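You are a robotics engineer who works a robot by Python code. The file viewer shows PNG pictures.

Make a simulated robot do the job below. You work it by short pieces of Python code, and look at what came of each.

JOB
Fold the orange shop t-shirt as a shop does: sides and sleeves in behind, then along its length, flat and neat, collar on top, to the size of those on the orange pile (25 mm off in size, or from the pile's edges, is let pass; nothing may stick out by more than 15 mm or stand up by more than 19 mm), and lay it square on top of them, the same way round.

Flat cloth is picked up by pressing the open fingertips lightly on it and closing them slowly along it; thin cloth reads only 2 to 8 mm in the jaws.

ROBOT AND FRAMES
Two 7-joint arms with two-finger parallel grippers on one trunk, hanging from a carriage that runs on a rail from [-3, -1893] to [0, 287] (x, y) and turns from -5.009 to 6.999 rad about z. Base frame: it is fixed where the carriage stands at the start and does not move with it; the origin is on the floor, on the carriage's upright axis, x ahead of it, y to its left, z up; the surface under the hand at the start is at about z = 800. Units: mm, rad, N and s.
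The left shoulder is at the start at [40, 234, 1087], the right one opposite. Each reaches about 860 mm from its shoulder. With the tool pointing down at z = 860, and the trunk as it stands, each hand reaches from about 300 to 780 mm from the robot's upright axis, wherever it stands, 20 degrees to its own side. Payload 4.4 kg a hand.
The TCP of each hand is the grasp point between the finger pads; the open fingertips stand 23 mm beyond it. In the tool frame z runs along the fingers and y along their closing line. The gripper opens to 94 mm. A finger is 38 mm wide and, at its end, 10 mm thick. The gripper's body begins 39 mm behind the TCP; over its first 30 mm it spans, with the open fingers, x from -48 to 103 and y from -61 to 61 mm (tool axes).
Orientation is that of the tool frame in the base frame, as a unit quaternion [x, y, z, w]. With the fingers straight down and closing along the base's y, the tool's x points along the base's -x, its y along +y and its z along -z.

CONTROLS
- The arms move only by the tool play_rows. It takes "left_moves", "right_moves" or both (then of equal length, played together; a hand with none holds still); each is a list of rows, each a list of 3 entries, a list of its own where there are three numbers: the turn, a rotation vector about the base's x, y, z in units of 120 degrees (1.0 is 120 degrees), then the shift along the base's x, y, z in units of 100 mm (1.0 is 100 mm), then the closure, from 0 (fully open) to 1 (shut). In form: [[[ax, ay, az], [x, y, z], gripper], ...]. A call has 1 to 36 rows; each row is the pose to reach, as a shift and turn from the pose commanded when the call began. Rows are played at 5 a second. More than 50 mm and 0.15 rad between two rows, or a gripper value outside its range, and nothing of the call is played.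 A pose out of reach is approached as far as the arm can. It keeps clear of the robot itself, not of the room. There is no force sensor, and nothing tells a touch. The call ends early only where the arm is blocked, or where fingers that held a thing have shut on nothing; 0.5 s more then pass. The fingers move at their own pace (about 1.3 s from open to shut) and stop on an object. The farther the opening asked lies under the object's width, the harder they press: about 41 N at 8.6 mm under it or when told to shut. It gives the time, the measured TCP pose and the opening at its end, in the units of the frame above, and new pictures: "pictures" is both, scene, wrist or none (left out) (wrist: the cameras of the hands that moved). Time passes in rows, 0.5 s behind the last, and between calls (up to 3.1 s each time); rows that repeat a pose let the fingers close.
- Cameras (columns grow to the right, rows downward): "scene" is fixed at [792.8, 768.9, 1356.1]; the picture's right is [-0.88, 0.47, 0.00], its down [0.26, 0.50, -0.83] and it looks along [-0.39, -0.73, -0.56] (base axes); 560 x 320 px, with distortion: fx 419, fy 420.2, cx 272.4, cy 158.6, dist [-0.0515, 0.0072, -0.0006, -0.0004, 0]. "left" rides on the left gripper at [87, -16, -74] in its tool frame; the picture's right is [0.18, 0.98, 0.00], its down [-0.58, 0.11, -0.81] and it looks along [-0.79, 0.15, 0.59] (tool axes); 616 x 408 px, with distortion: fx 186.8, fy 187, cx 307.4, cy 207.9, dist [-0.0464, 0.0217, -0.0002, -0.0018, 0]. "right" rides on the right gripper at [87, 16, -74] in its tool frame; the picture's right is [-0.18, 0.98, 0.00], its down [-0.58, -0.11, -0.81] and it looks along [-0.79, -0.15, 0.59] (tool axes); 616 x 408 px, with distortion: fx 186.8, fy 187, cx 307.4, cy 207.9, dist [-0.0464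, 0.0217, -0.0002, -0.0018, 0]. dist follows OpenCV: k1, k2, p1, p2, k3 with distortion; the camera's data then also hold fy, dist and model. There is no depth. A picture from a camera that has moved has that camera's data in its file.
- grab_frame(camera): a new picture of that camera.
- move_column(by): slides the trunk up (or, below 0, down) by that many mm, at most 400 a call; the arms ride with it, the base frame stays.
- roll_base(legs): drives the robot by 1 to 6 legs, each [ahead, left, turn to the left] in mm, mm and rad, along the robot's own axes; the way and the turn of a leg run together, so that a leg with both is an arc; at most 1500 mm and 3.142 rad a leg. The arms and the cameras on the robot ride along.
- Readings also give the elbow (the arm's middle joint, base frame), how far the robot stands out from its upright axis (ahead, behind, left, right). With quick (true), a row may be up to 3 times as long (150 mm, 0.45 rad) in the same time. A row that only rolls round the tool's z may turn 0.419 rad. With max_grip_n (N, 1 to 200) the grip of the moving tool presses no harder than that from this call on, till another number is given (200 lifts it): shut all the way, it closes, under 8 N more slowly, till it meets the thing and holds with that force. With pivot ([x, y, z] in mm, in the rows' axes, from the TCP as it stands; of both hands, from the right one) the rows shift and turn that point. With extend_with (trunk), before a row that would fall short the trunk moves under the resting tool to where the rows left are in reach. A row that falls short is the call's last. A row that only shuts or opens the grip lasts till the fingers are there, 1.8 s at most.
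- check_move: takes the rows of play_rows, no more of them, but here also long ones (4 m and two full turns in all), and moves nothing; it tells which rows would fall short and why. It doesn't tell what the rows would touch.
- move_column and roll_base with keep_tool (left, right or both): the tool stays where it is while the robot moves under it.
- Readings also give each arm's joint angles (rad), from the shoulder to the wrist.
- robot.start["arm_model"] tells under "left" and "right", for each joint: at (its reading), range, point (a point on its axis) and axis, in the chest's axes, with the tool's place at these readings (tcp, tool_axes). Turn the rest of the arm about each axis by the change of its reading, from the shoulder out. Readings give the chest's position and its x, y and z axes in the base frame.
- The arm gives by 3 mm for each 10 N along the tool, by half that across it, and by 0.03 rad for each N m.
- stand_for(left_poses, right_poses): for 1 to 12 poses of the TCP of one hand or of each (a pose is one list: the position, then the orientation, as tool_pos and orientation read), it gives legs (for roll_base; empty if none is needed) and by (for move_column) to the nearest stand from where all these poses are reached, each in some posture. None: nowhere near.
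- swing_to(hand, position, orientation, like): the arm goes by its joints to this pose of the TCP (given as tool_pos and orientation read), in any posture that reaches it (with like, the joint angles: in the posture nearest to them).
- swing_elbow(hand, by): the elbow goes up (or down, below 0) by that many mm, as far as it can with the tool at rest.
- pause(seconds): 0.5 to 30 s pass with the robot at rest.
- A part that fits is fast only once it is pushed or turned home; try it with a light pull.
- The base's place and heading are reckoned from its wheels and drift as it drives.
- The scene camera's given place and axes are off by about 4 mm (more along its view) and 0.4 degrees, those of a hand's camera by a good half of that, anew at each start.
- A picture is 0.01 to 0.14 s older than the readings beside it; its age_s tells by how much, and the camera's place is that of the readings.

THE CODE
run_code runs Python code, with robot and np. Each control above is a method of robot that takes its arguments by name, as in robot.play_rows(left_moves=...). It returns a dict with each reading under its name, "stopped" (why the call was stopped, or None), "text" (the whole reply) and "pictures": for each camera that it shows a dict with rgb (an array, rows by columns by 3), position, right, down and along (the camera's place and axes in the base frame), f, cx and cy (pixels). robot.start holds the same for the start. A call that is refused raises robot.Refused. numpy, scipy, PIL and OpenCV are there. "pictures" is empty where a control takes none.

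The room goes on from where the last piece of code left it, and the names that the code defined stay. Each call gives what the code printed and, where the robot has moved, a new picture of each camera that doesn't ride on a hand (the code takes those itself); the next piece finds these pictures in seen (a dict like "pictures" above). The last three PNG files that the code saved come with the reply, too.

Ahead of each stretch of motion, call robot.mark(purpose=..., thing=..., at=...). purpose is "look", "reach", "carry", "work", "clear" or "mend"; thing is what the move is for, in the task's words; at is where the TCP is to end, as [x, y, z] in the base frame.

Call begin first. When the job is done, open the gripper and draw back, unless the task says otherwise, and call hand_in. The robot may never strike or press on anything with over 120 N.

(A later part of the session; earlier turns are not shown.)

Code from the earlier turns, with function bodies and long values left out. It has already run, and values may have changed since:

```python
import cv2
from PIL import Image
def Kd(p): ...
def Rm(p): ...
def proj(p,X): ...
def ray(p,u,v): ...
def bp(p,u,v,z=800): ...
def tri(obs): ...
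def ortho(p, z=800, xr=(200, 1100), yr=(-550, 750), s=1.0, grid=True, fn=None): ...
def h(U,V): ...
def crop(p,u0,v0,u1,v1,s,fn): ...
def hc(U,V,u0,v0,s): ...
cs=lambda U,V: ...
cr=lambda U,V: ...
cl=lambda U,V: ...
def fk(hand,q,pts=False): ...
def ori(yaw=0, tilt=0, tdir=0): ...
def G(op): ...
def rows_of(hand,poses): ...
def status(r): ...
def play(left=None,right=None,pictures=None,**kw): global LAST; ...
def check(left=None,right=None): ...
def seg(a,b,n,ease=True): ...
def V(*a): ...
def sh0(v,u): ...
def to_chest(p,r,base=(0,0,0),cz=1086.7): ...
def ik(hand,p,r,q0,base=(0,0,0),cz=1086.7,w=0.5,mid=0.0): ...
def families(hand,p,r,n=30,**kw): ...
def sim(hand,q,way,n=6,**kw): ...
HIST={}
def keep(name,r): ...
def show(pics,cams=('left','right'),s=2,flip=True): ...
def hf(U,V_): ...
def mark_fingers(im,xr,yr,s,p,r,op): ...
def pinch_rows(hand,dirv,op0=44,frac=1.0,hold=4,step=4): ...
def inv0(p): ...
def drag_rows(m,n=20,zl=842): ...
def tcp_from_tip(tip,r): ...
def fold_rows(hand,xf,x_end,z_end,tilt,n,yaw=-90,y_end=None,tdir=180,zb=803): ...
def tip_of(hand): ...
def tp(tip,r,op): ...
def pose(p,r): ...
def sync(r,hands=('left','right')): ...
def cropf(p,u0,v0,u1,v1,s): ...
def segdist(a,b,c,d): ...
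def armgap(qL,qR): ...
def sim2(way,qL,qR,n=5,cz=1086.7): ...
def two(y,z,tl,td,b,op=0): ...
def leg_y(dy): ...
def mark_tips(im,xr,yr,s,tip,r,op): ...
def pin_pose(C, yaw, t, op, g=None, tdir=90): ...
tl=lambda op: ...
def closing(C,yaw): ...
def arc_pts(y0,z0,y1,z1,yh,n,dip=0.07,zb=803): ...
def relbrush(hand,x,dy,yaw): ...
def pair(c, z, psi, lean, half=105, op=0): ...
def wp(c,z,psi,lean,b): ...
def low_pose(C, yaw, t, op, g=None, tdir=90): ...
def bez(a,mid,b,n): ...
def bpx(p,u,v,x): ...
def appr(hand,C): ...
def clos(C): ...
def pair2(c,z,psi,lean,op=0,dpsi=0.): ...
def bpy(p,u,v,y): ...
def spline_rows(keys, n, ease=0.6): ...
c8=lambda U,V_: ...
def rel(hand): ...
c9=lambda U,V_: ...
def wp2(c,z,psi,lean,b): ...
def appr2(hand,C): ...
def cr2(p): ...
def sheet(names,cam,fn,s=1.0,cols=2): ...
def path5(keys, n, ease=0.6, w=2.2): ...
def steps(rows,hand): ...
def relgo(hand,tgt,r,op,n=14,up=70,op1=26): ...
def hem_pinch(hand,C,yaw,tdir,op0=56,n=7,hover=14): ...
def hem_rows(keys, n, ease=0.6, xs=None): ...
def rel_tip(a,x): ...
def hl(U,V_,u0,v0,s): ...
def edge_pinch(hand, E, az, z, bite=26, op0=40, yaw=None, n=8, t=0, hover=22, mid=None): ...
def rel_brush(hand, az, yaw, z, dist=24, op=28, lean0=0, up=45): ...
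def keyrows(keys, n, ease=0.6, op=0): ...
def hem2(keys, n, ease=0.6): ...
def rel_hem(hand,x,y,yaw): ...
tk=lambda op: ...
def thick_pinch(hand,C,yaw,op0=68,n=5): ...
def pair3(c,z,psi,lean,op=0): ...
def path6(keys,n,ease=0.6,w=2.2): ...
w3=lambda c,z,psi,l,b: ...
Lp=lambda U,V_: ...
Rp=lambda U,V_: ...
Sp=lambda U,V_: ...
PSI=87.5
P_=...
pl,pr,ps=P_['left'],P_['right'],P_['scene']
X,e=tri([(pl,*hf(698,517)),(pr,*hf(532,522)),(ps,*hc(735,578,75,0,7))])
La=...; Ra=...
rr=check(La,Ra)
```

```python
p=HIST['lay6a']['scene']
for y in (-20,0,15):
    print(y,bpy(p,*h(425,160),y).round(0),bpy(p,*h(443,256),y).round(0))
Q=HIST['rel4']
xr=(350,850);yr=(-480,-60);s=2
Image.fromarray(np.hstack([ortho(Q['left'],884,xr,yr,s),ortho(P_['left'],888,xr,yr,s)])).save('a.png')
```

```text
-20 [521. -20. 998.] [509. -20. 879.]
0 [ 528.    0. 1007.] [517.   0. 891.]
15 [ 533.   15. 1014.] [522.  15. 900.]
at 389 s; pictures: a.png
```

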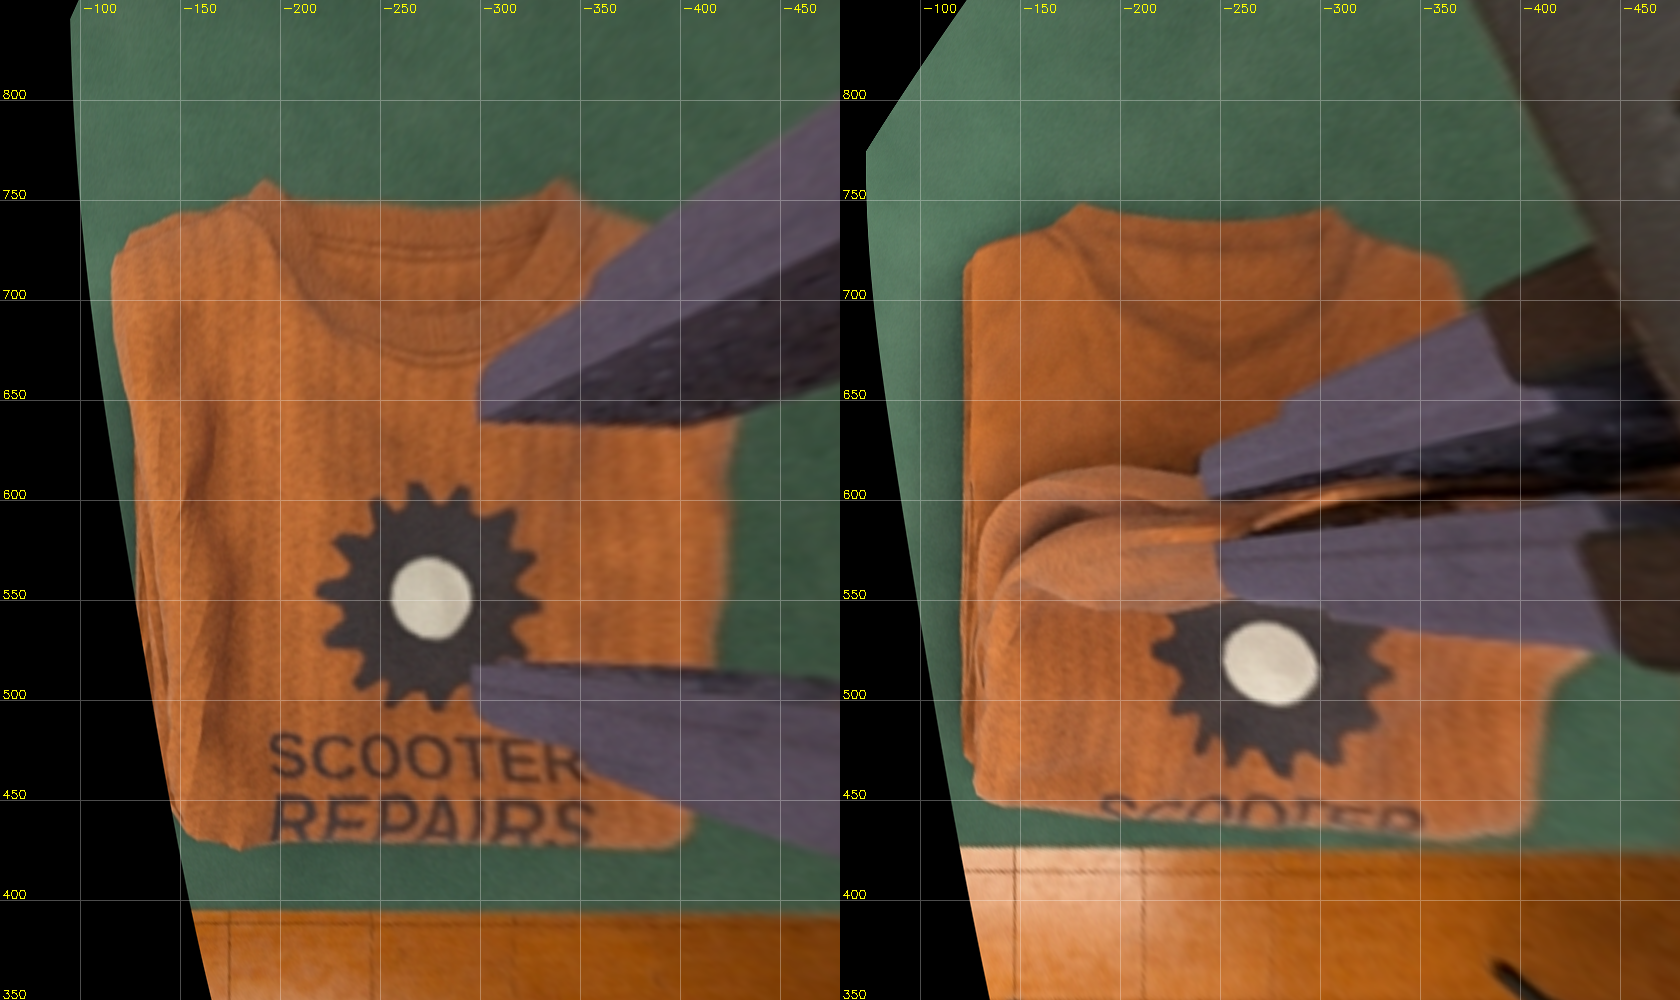

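```python
ps=P_['scene']
hem=[(505,372),(520,470),(545,560),(585,650),(650,730),(740,785),(850,800),(950,788),(1040,772),(1068,745)]
col=[(510,365),(545,450),(585,545),(625,625),(690,690),(780,728),(880,738),(960,735),(1040,728),(1068,745)]
for nm,pts in (('hem',hem),('collar',col)):
    X=np.array([bpy(ps,*hc(U,V_,75,0,7),-136) for U,V_ in pts]); print(nm,X[:,[0,2]].round(0).tolist(),np.linalg.norm(np.diff(X,axis=0),axis=1).sum())
print(tip_of('left'))
im=np.array(Image.fromarray(ps['rgb'][0:160,75:275]).resize((1400,1120),Image.BICUBIC))
for pts,c in ((hem,(0,0,255)),(col,(0,255,0))): cv2.polylines(im,[np.array(pts,np.int32)],False,c,1)
Image.fromarray(im[300:1100,300:1200]).save('a.png')
```

```text
hem [[626.0, 1039.0], [626.0, 1006.0], [623.0, 975.0], [615.0, 942.0], [598.0, 908.0], [570.0, 881.0], [531.0, 865.0], [494.0, 861.0], [459.0, 859.0], [447.0, 867.0]] 303.16058641143485
collar [[624.0, 1040.0], [617.0, 1011.0], [610.0, 978.0], [601.0, 948.0], [582.0, 920.0], [553.0, 899.0], [518.0, 886.0], [488.0, 881.0], [458.0, 876.0], [447.0, 867.0]] 277.3794753187709
[ 622.26779752 -163.44493332 1030.        ]
at 389 s; pictures: a.png
```

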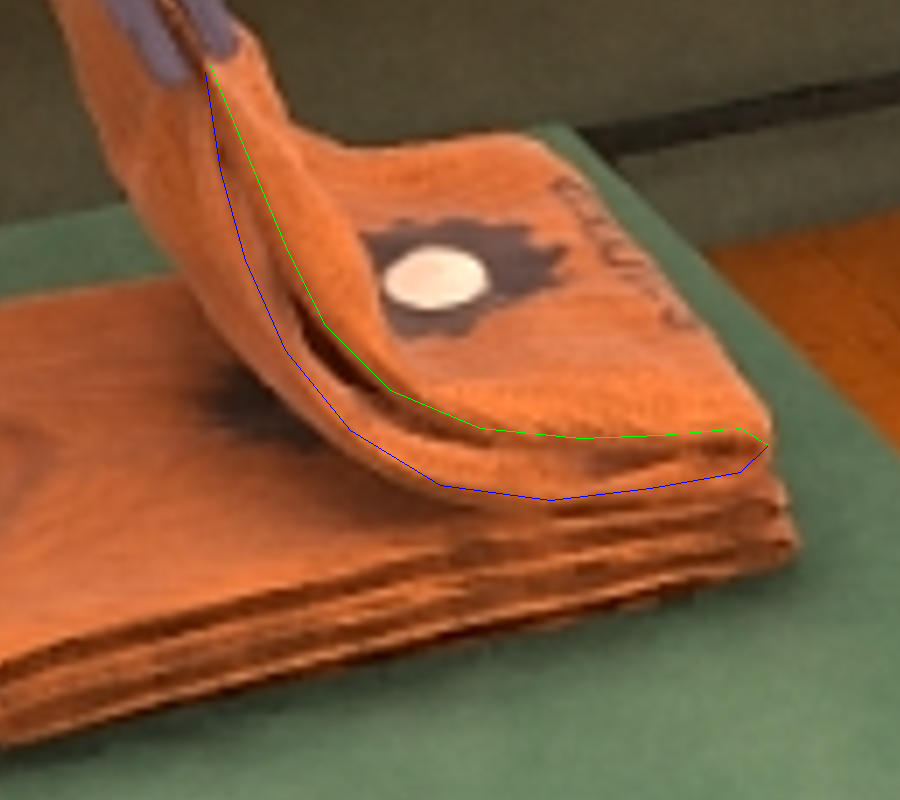

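```python
robot.mark(purpose='mend',thing='folded orange t-shirt, shifted back on the pile',at=[594,-163,1052])
La,Ra=path6([(620,-272.7,1030,PSI,-18),(560,-271.5,1095,PSI,-19),(490,-270,1140,PSI,-17),(440,-269,1156,PSI,-15),(412,-268.3,1152,PSI,-14)],15)
Lb,Rb=path6([(412,-268.3,1152,PSI,-14),(420,-268.4,1137,PSI,-15),(462,-269.3,1128,PSI,-17),(515,-270.5,1103,PSI,-20),(560,-271.5,1066,PSI,-20),(592,-272.2,1030,PSI,-18)],19)
print(steps(La+Lb,'left'),steps(Ra+Rb,'right')); rr=check(La+Lb,Ra+Rb)
if 'every row' in rr['text']:
    r=play(La+Lb,Ra+Rb,pictures='both'); P_=keep('lay14e',r); show(P_,('left','right')); crop(P_['scene'],75,0,275,160,7,'b.png')
```

```text
(np.float64(22.4), 0.018) (np.float64(22.4), 0.018)
every row is in reach
wall 359.4
t 396.2 stopped None base [0.2, -276.1, -0.003] chest [-0.4, -272.2, 1090.6]
  left [ 600.9 -163.3 1051.4] err [-0.5 -0.  -0.5] [0.1 0.1 0.2] open 7.0 q [1.878, 0.284, -1.824, 1.073, 2.117, -1.81, -0.829] elb [394.0, 36.0, 1195.0]
  right [ 596.7 -382.2 1051.8] err [-0.1 -0.4 -0.1] [-0.1  0.2  0. ] open 6.7 q [2.012, 0.237, -2.105, 1.089, -0.784, 1.669, 2.299] elb [380.0, -570.0, 1234.0]
at 397 s; pictures: scene, v_left.png, v_right.png, b.png
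```

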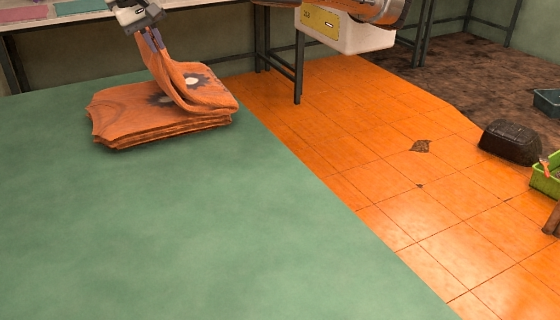

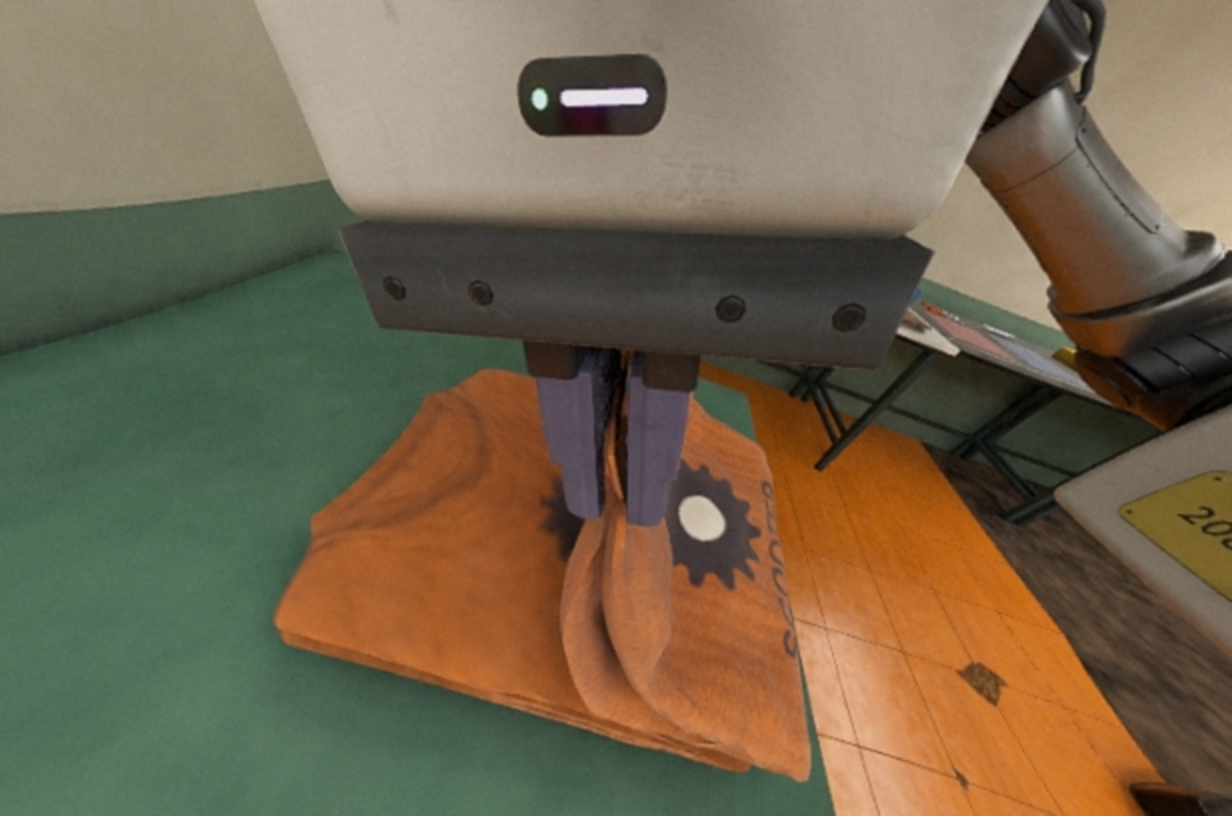

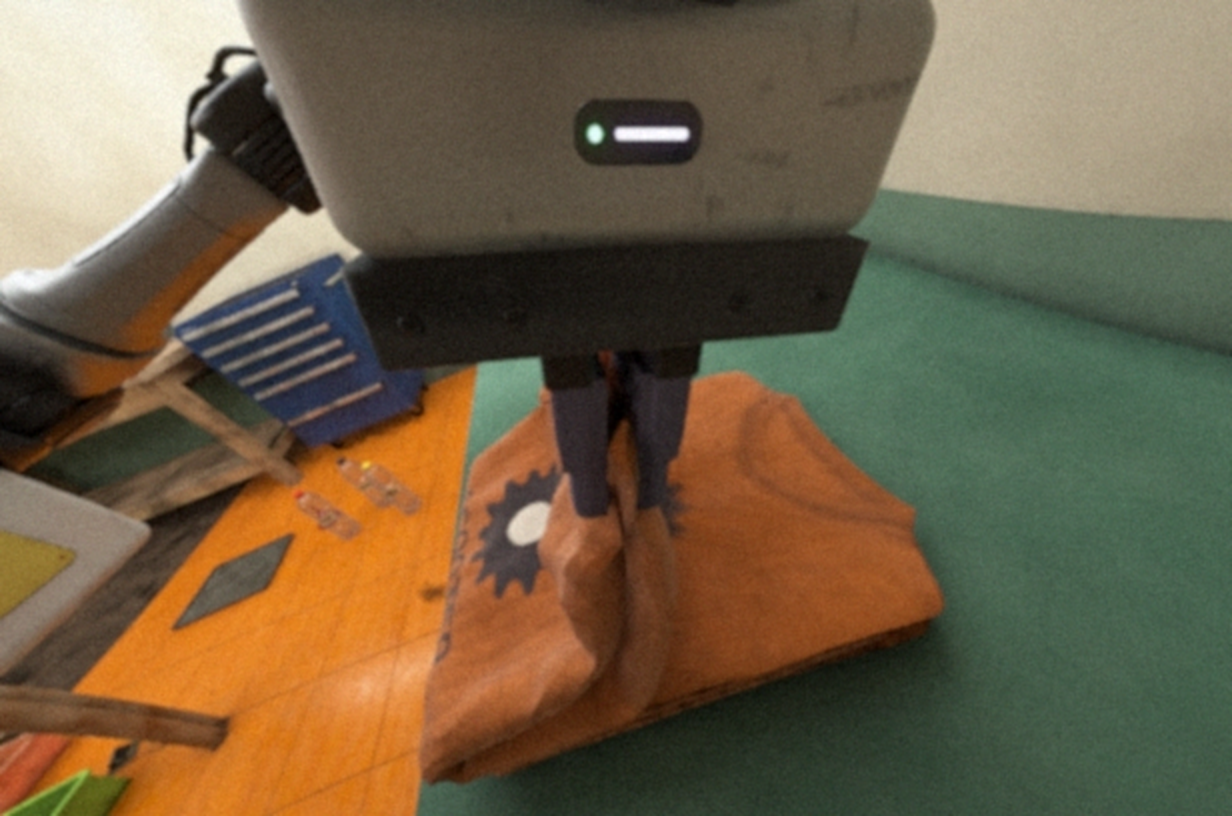

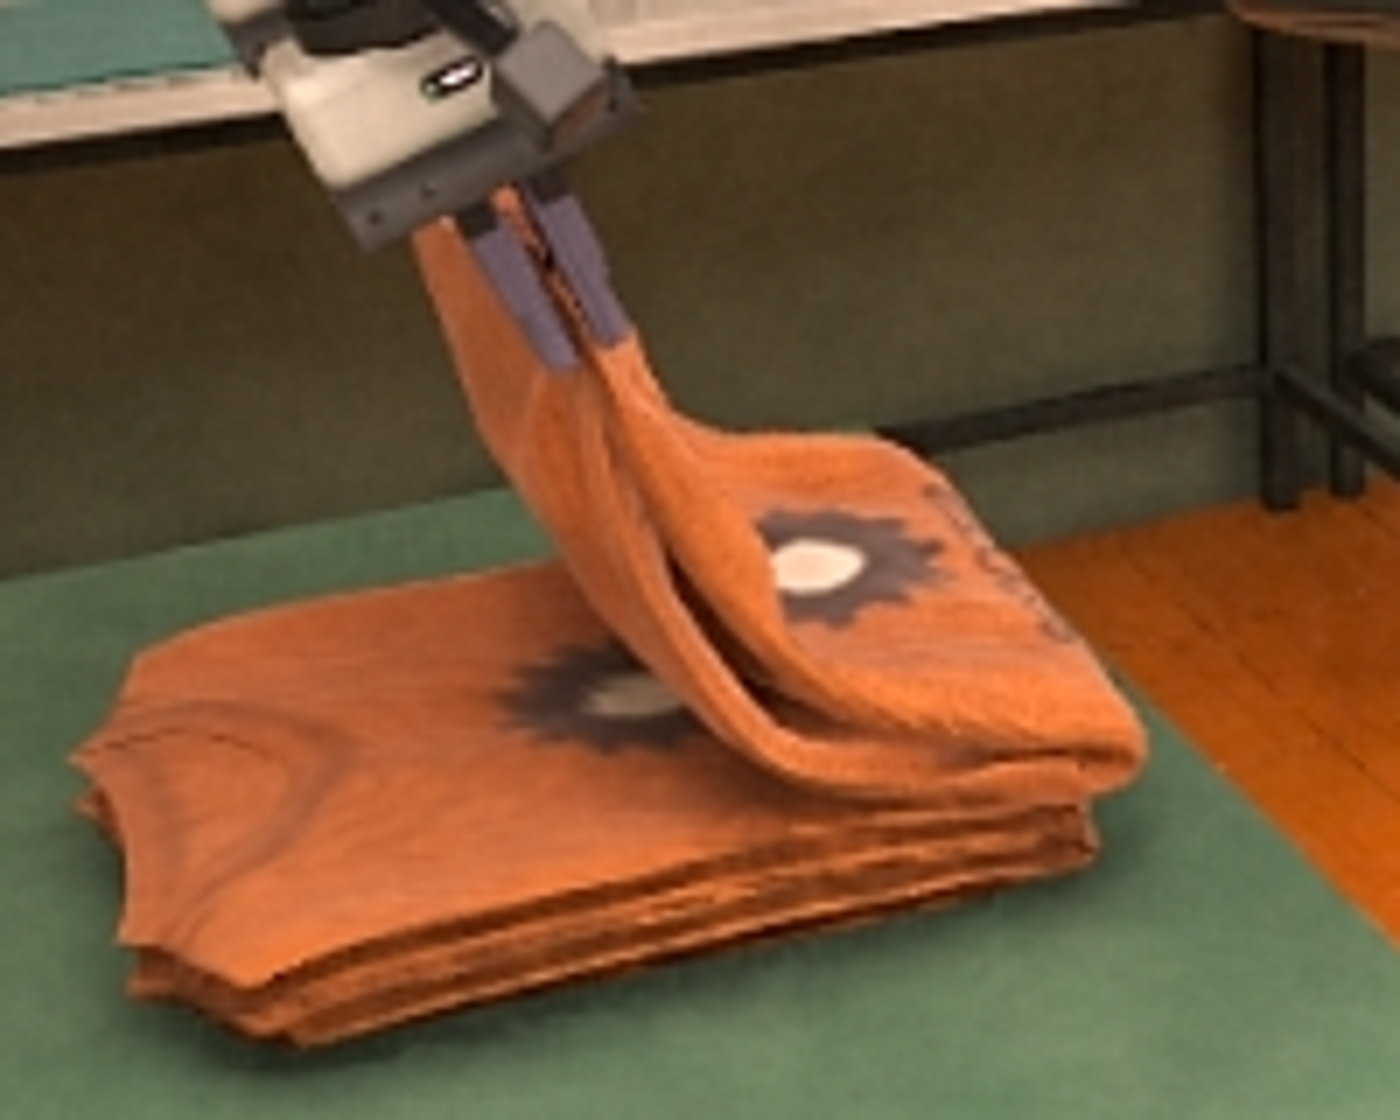

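```python
robot.mark(purpose='carry',thing='folded orange t-shirt, laid on the orange pile',at=[696,-165,908])
La,Ra=path6([(592,-272.2,1030,PSI,-18),(626,-273,987,PSI,-16),(658,-273.8,941,PSI,-13),(681,-274.4,905,PSI,-10),(692,-274.7,885,PSI,-8)],13)
print(steps(La,'left'),steps(Ra,'right')); rr=check(La,Ra)
if 'every row' in rr['text']:
    r=play(La,Ra,pictures='both'); P_=keep('lay14f',r); show(P_,('left','right')); crop(P_['scene'],75,0,275,160,7,'b.png')
```

```text
(np.float64(17.3), 0.019) (np.float64(17.3), 0.019)
every row is in reach
wall 175.0
t 400.6 stopped None base [0.2, -276.1, -0.003] chest [-0.3, -272.3, 1090.1]
  left [ 697.5 -166.1  908. ] err [ 0.  -0.5  0.2] [ 0.1 -0.1  0.2] open 7.0 q [1.614, 0.058, -1.874, 0.541, 1.909, -1.581, -1.148] elb [417.0, -48.0, 1097.0]
  right [ 692.8 -384.2  907.7] err [-0.1 -0.1 -0.1] [-0.3  0.2 -0.2] open 6.7 q [1.689, 0.04, -2.159, 0.581, -0.946, 1.496, 2.051] elb [413.0, -498.0, 1117.0]
at 401 s; pictures: scene, v_left.png, v_right.png, b.png
```

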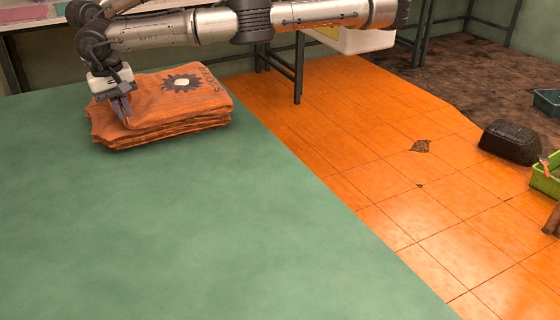

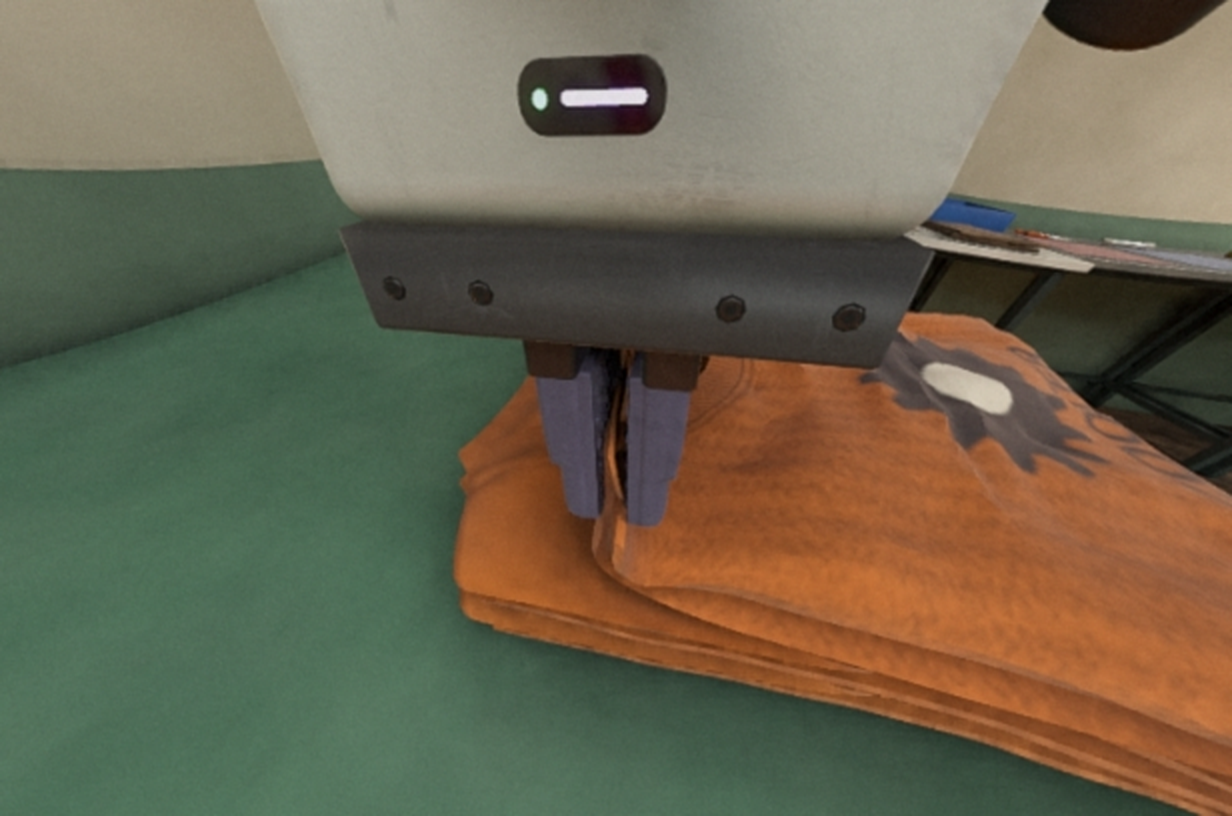

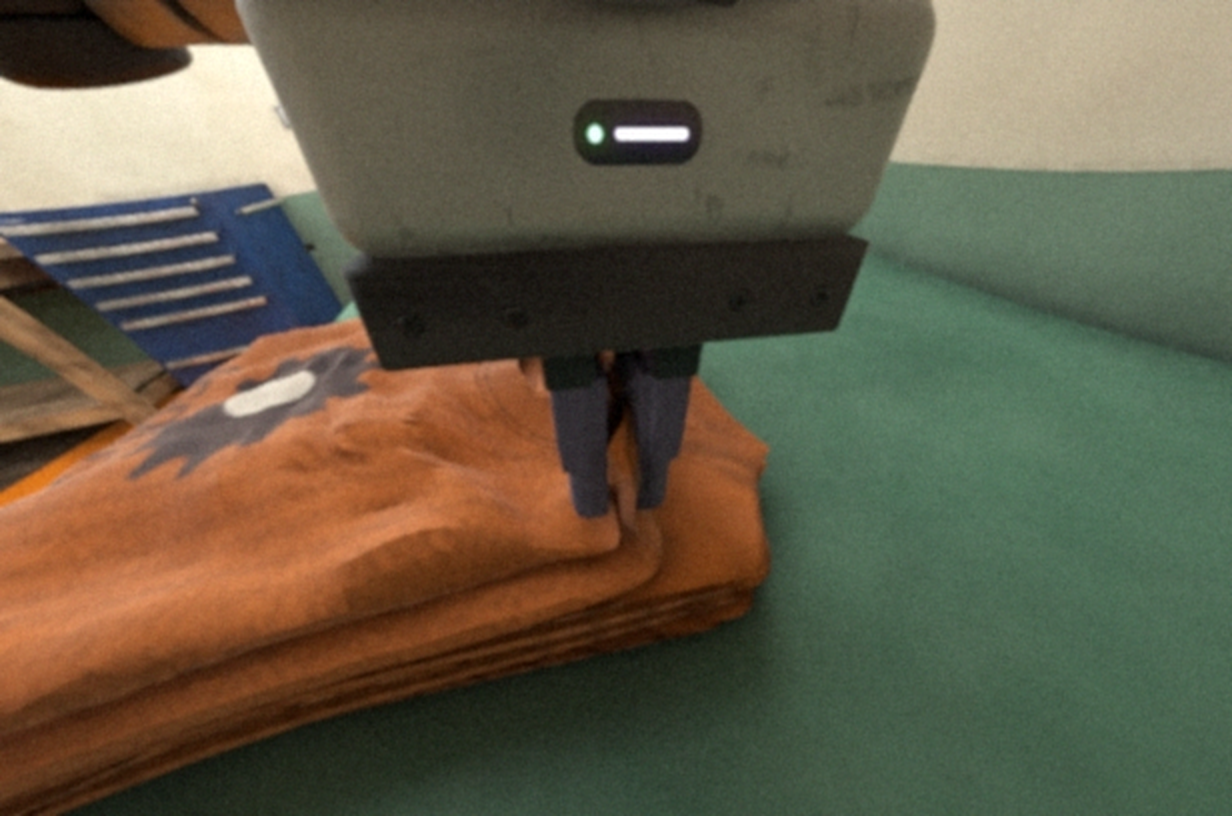

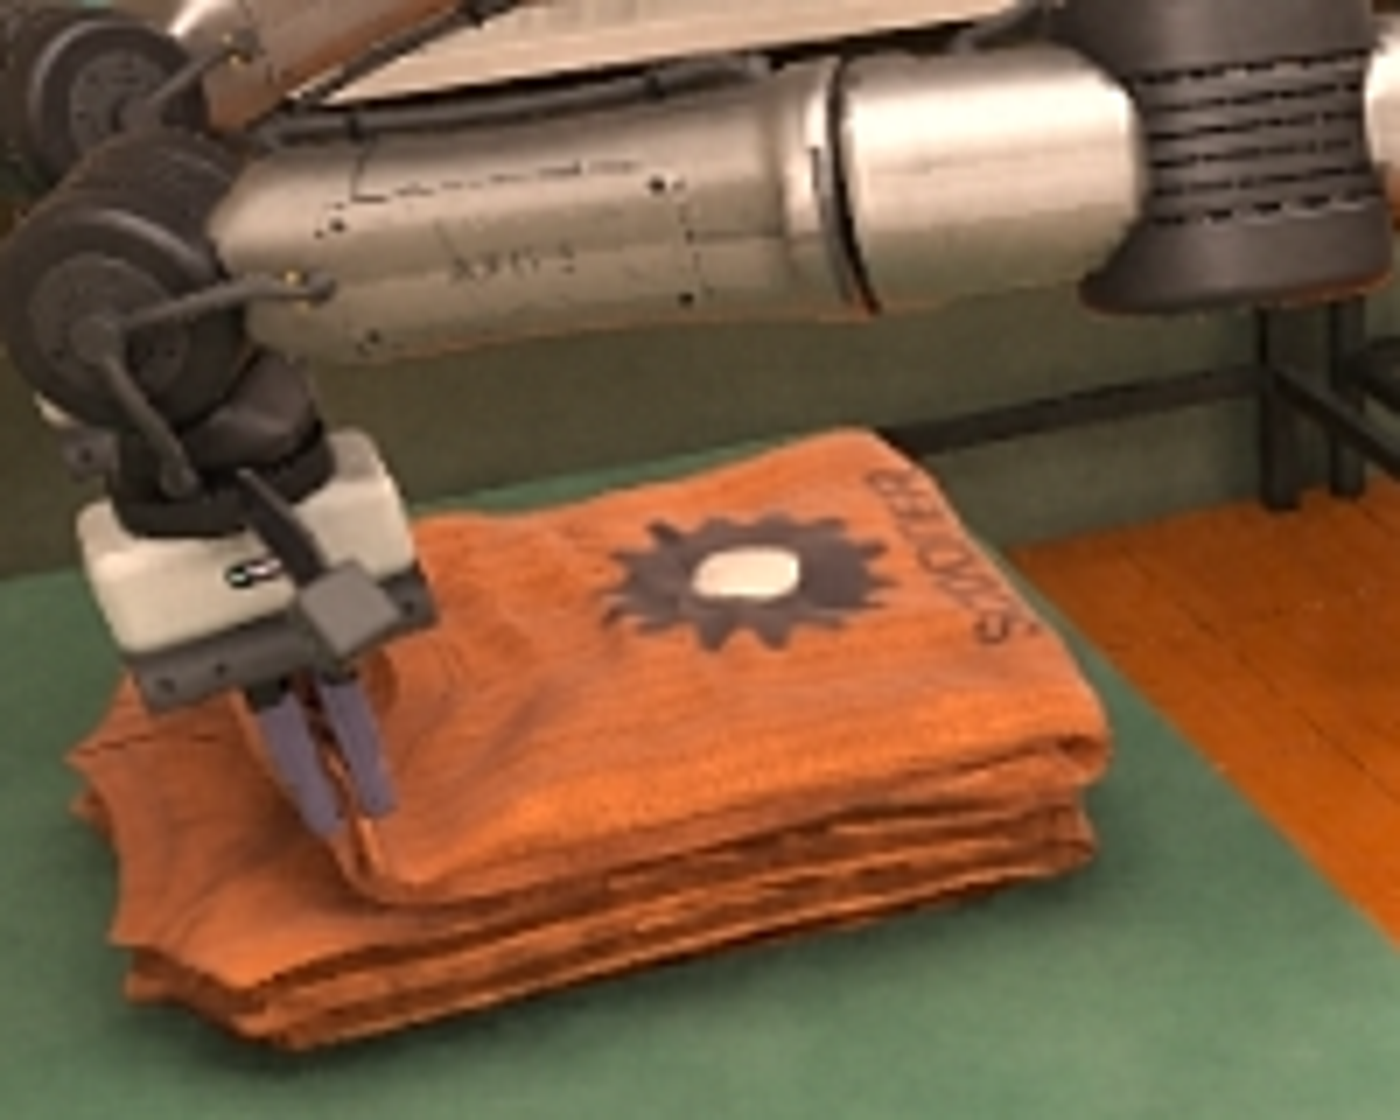

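```python
robot.mark(purpose='work',thing='folded orange t-shirt, let go and smoothed on the pile',at=[715,-166,945])
seq=[(692,881,-8,0),(697,879,-7,16),(704,877,-5,30),(709,875,-3,34),(718,874,0,34),(728,872.5,3,34),(739,871,6,34),(750,869.5,9,34),(761,868,12,34),(772,866.5,15,34),(781,866,18,34),(783,880,18,36),(772,902,15,40),(750,925,10,42),(730,938,6,42),(722,942,4,42)]
L=[];Rr=[]
for x,z,l,op in seq:
    a,b=pair3((x,-274.7-(x-692)*0.025),z,PSI,l,op); L.append(a);Rr.append(b)
print(steps(L,'left'),steps(Rr,'right')); rr=check(L,Rr)
if 'every row' in rr['text']:
    r=play(L,Rr,pictures='both'); P_=keep('rel14',r); show(P_,('left','right')); crop(P_['scene'],75,20,255,160,8,'b.png')
```

```text
(np.float64(30.8), 0.087) (np.float64(30.8), 0.087)
every row is in reach
wall 119.7
t 406.1 stopped None base [0.2, -276.1, -0.003] chest [-0.3, -272.3, 1090.4]
  left [ 723.3 -166.4  965.1] err [ 0.6 -0.3  0.2] [-0.2  0.   0.1] open 42.2 q [1.723, 0.101, -1.901, 0.642, 1.883, -1.443, -1.098] elb [414.0, -32.0, 1137.0]
  right [ 717.8 -384.9  965.6] err [-0.3 -0.3  0.7] [-0.2  0.2  0.1] open 41.8 q [1.801, 0.079, -2.154, 0.682, -1.019, 1.361, 2.105] elb [408.0, -512.0, 1160.0]
at 406 s; pictures: scene, v_left.png, v_right.png, b.png
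```

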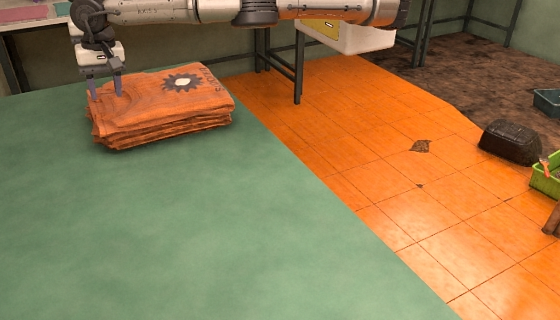

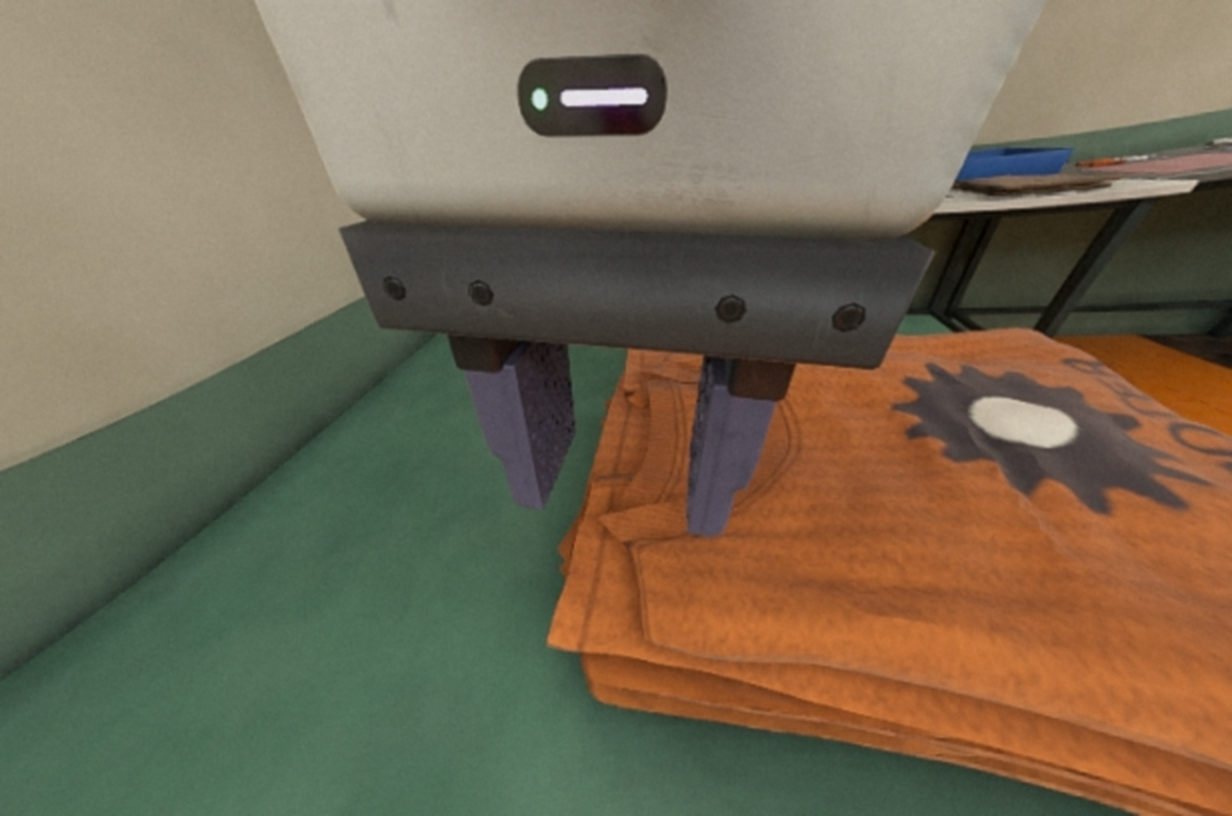

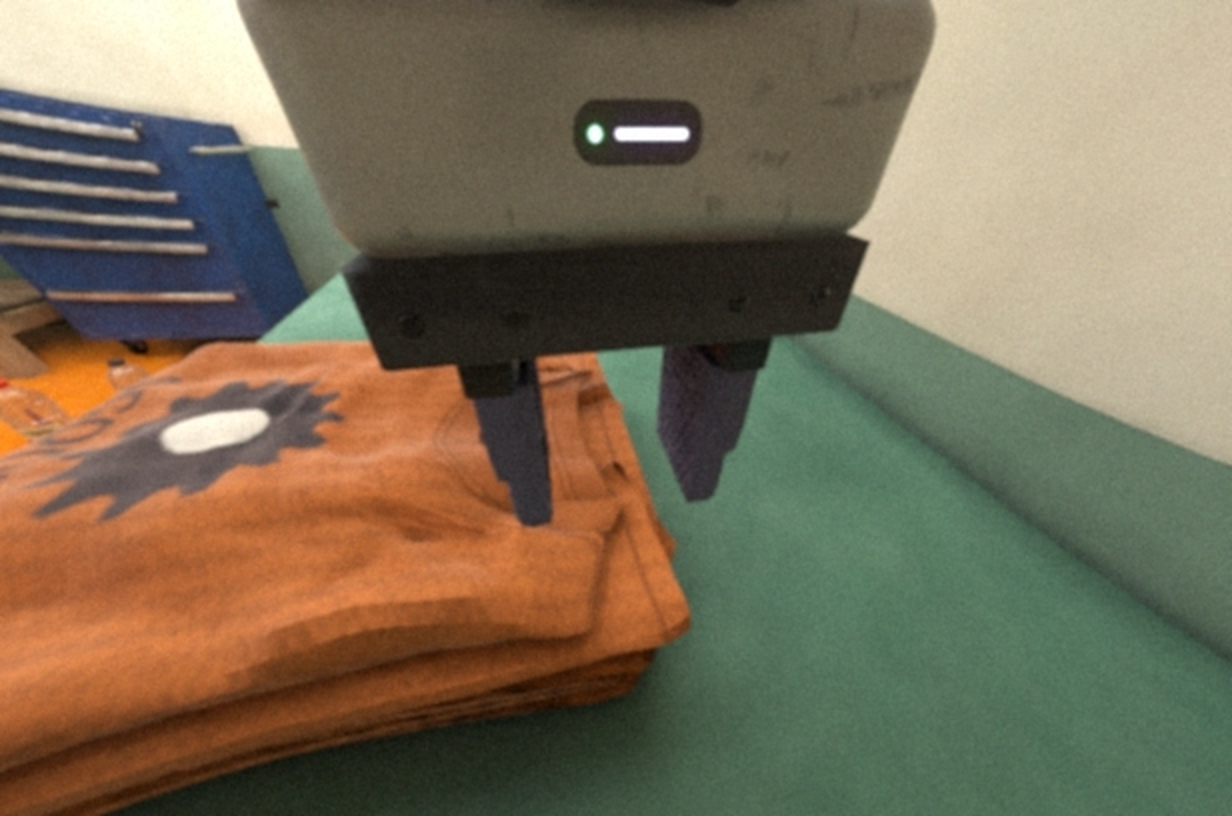

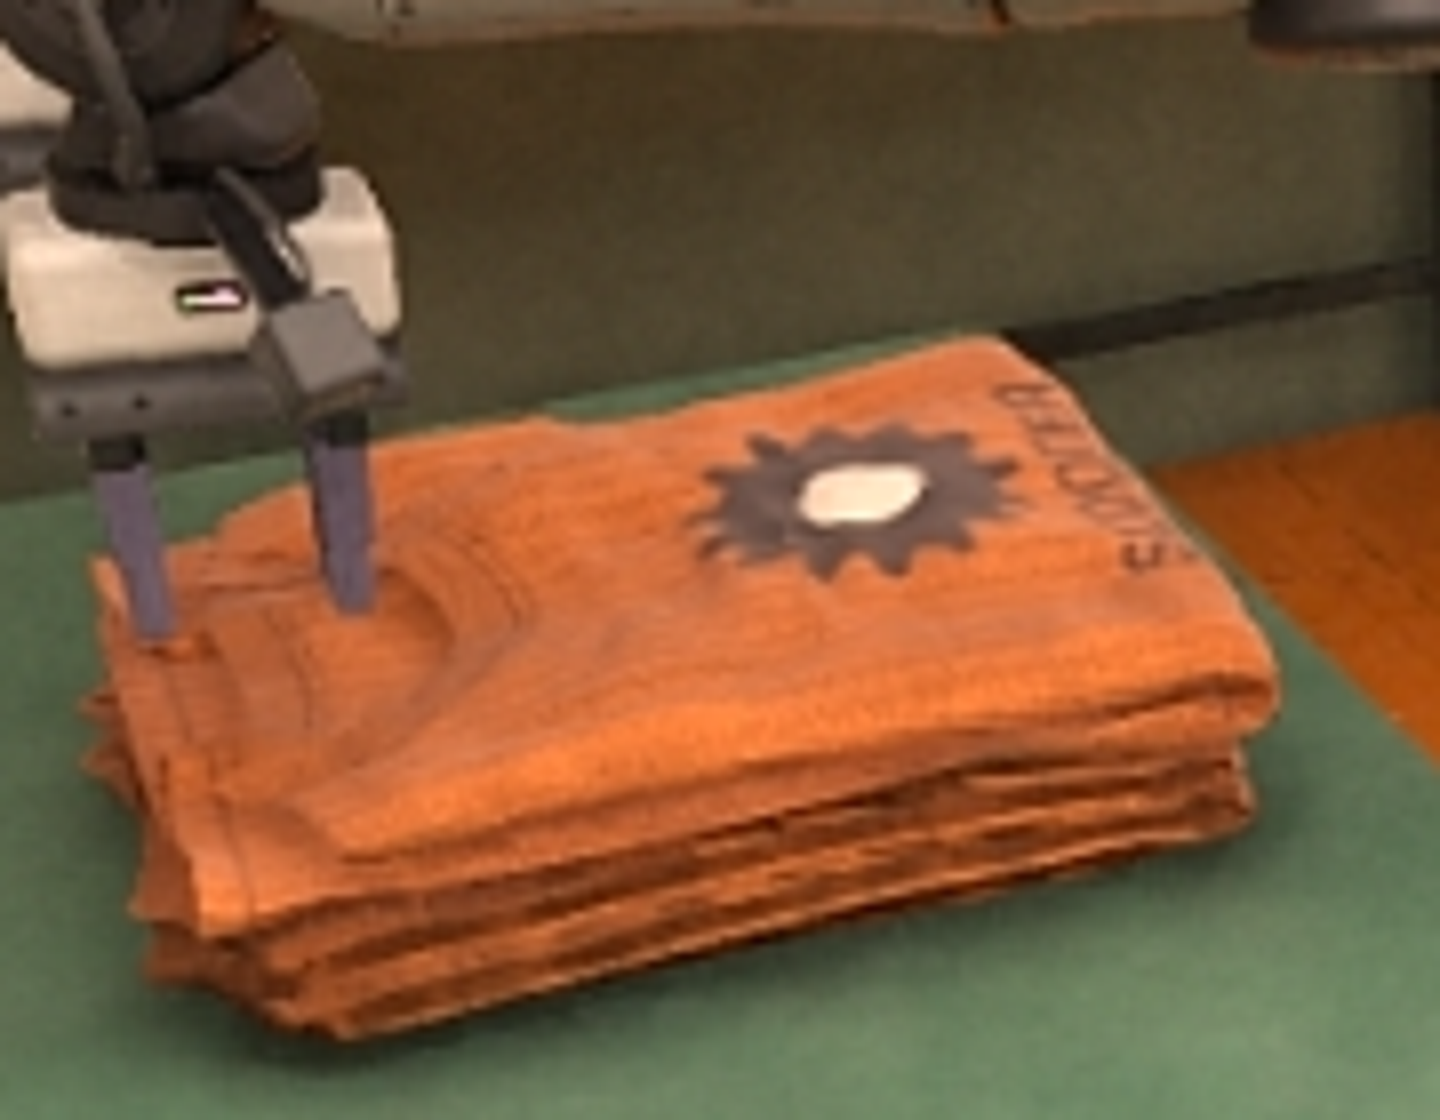

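```python
pl,pr,ps=P_['left'],P_['right'],P_['scene']
Image.fromarray(np.hstack([cropf(pl,260,165,400,365,5),cropf(pr,230,165,370,365,5)])).save('a.png')
xr=(560,820);yr=(-440,-110);s=2.8
Image.fromarray(np.hstack([ortho(pl,868,xr,yr,s),ortho(pr,868,xr,yr,s)])).save('b.png')
```

```text
at 406 s; pictures: a.png, b.png
```

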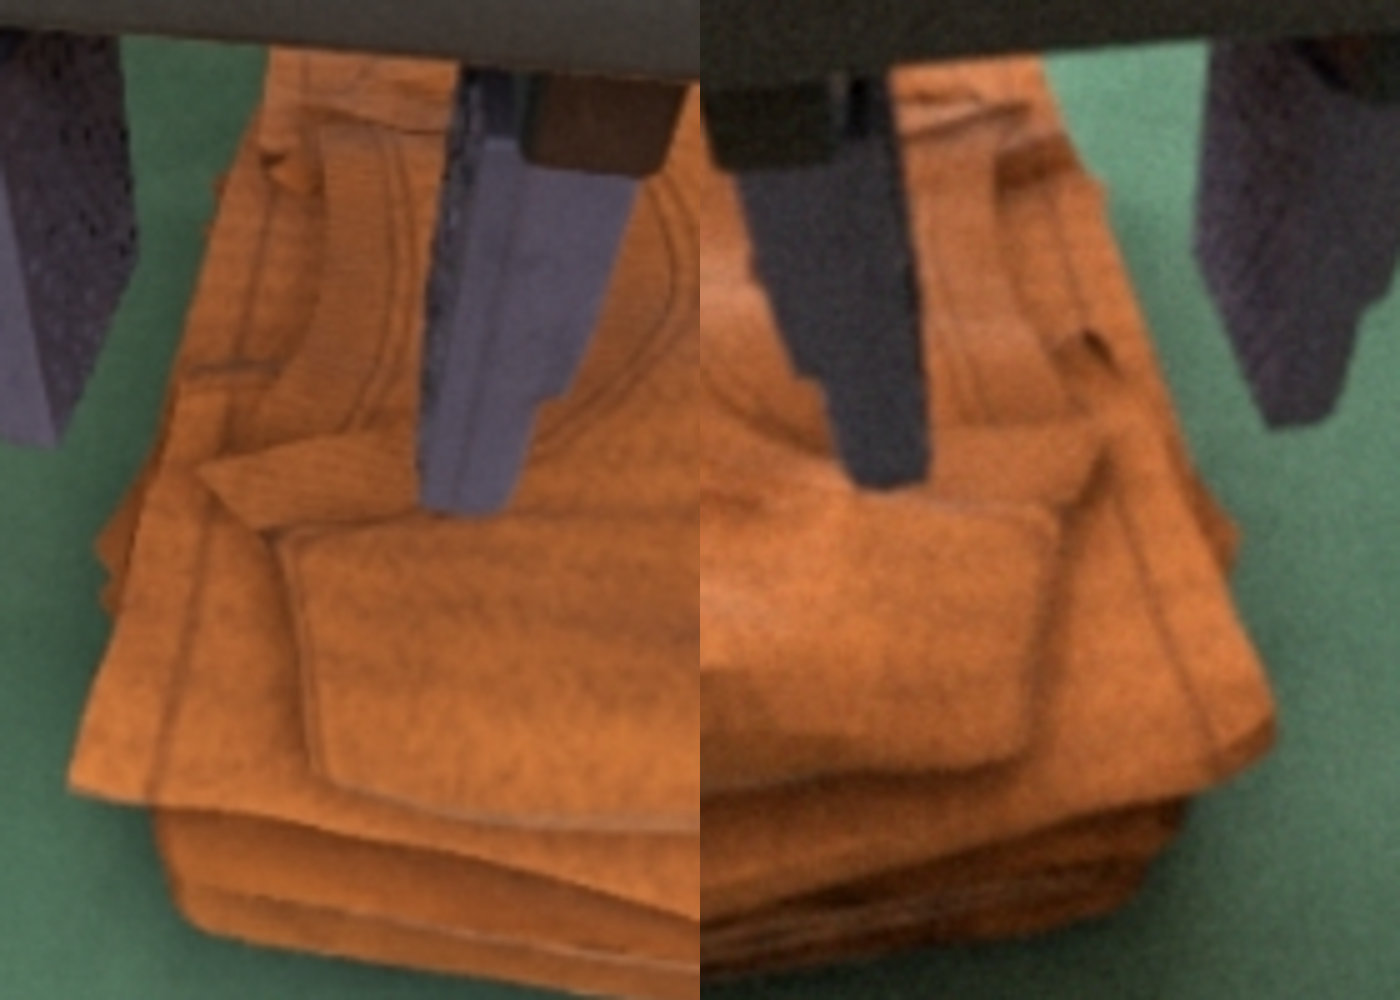

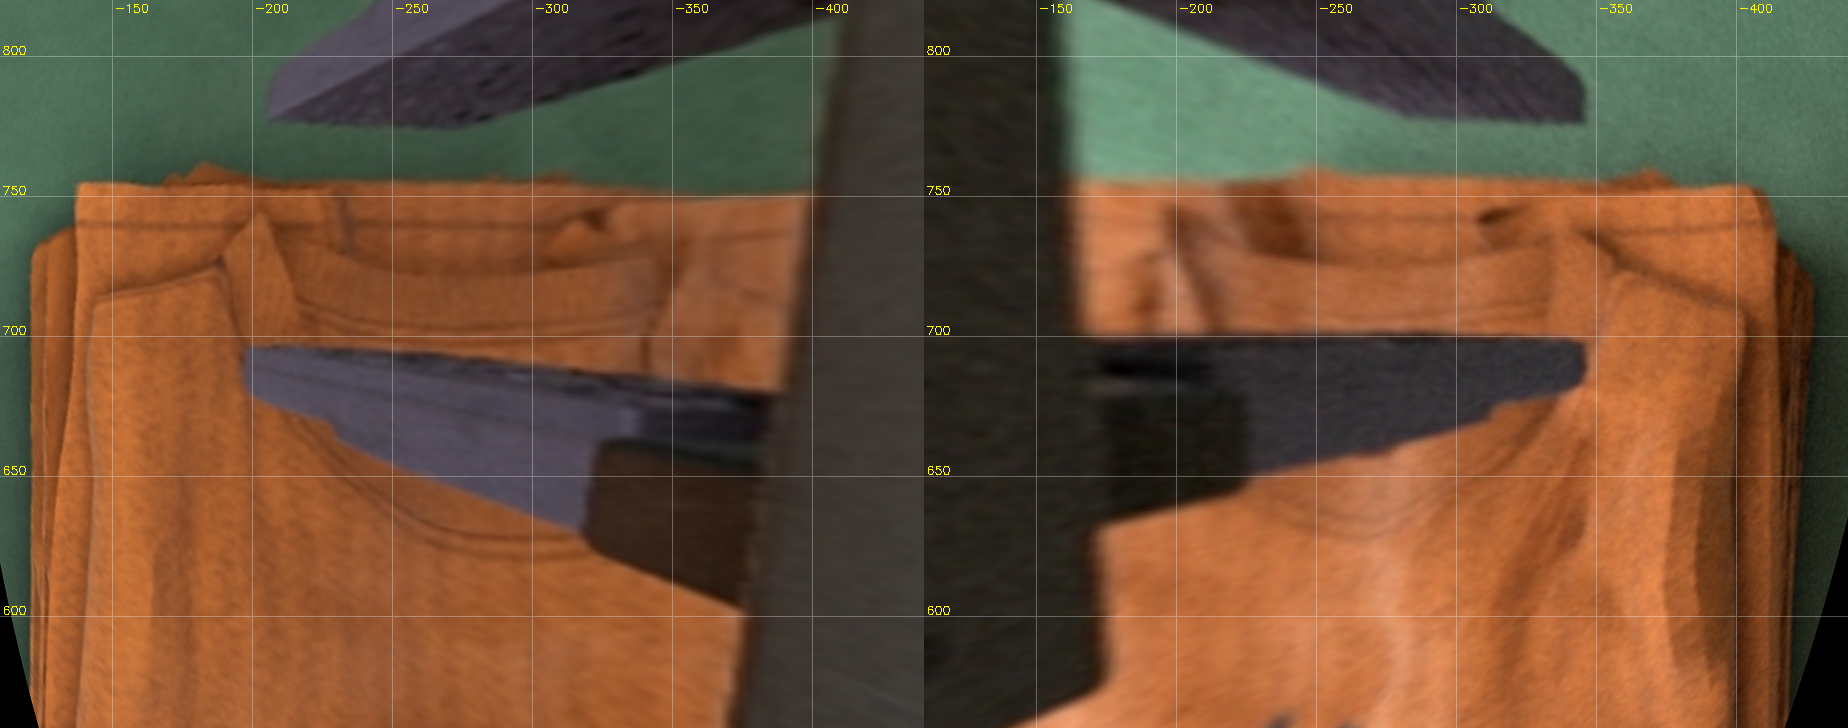

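```python
Lp=lambda U,V_:(pl,*hl(U,V_,260,165,5)); Rp=lambda U,V_:(pr,*hl(U-700,V_,230,165,5)); Sp=lambda U,V_:(ps,*hc(U,V_,75,20,8))
obs={'peakL':[Lp(197,468),Rp(1030,106)],'peakR':[Lp(305,103),Rp(1115,432)],'flapR':[Lp(268,160),Rp(1092,338)],
'hemL':[Lp(68,785),Sp(205,932)],'shL':[Lp(322,778),Sp(340,856)],'hemR':[Rp(1277,735),Sp(92,562)],'shR':[Rp(1022,758),Sp(222,527)],'ribL':[Lp(275,532),Sp(272,800)],
'gear':[(pl,*hf(1023,421)),(pr,*hf(215,431)),Sp(862,492)],'neck':[(pl,*hf(800,432)),(pr,*hf(435,440)),Sp(535,610)]}
for k,o in obs.items():
    X,e=tri(o); print(k,X.round(1),e)
# same corners from the earlier, lower view for the pile under it
Q=HIST['lay14f']
print('pile shL',tri([(Q['left'],*hf(457,580)),(Q['scene'],*hc(245,985,75,0,7))])[0].round(1))
for z in (868,874,880): print(z,bp(pl,*hl(322,778,260,165,5),z).round(0),bp(pl,*hl(285,545,260,165,5),z).round(0),bp(pr,*hl(322,758,230,165,5),z).round(0),bp(pr,*hl(355,515,230,165,5),z).round(0))
```

```text
peakL [ 744.8 -202.2  869.6] [array([0.8, 0.2]), array([ 0.5, -0.1])]
peakR [ 735.6 -346.1  875.6] [array([1.7, 0.4]), array([ 2.6, -0.7])]
flapR [ 741.3 -314.9  872.9] [array([-0.2, -0.1]), array([-0.3,  0.1])]
hemL [ 758.9 -140.9  861.9] [array([2.6, 1.5]), array([1.2, 0.2])]
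shL [ 716.1 -141.7  876. ] [array([5. , 1.6]), array([ 1.8, -0.1])]
hemR [ 754.9 -408.9  867.8] [array([-2.6,  0.4]), array([0.9, 0.1])]
shR [ 710.2 -405.7  873.1] [array([-3. ,  0.4]), array([ 0.9, -0.1])]
ribL [ 728.3 -185.4  875.7] [array([3.7, 1.5]), array([1.7, 0.1])]
gear [ 517.  -269.8  894.8] [array([6.5, 1.6]), array([2.5, 3.1]), array([1.2, 1.1])]
neck [ 629.2 -275.6  875.6] [array([4.2, 1.3]), array([1.9, 1.3]), array([1.3, 0.7])]
pile shL [ 742.5 -136.5  848.2]
868 [ 712. -144.  868.] [ 723. -186.  868.] [ 708. -404.  868.] [ 723. -359.  868.]
874 [ 712. -142.  874.] [ 722. -183.  874.] [ 708. -406.  874.] [ 722. -363.  874.]
880 [ 712. -139.  880.] [ 722. -179.  880.] [ 707. -408.  880.] [ 721. -366.  880.]
at 406 s; pictures: none, as the robot has not moved
```

```python
robot.mark(purpose='work',thing='shoulders of the folded t-shirt, drawn level with the hem',at=[700,-170,910])
L=edge_pinch('left',(718,-166),8,869.5,bite=24,op0=40,yaw=-82,n=5,t=1.5)
Rr=edge_pinch('right',(714.5,-384),-12,871,bite=24,op0=40,yaw=-282,n=5,t=1.5)
tL=L[-1][0]+L[-1][1].apply([0,0,23]); tR=Rr[-1][0]+Rr[-1][1].apply([0,0,23]); print(tL,tR)
L+=seg(L[-1],tp(tL+V(4,0,20),ori(-82),0),4); Rr+=seg(Rr[-1],tp(tR+V(4,0,20),ori(-282),0),4)
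print(steps(L,'left'),steps(Rr,'right')); rr=check(L,Rr)
if 'every row' in rr['text']:
    r=play(L,Rr,pictures='both'); P_=keep('pinch15',r); show(P_,('left','right')); crop(P_['scene'],75,20,255,160,8,'b.png')
```

```text
[ 695.71845944 -169.13146631  869.46073458] [ 692.4911762  -379.32188009  870.96073458]
(np.float64(12.8), 0.051) (np.float64(12.4), 0.048)
every row is in reach
wall 111.0
t 411.2 stopped None base [0.2, -276.1, -0.003] chest [-0.3, -272.2, 1090.2]
  left [ 700.7 -169.3  912.6] err [ 1.  -0.2  0.1] [-0.   0.  -0.1] open 1.9 q [1.672, 0.141, -1.929, 0.764, 1.892, -1.41, -0.85] elb [415.0, -16.0, 1117.0]
  right [ 696.2 -379.2  914.1] err [-0.3  0.1  0.1] [ 0.   0.2 -0.1] open 0.0 q [1.758, 0.106, -2.169, 0.791, -1.016, 1.316, 2.33] elb [410.0, -522.9, 1142.0]
at 411 s; pictures: scene, v_left.png, v_right.png, b.png
```

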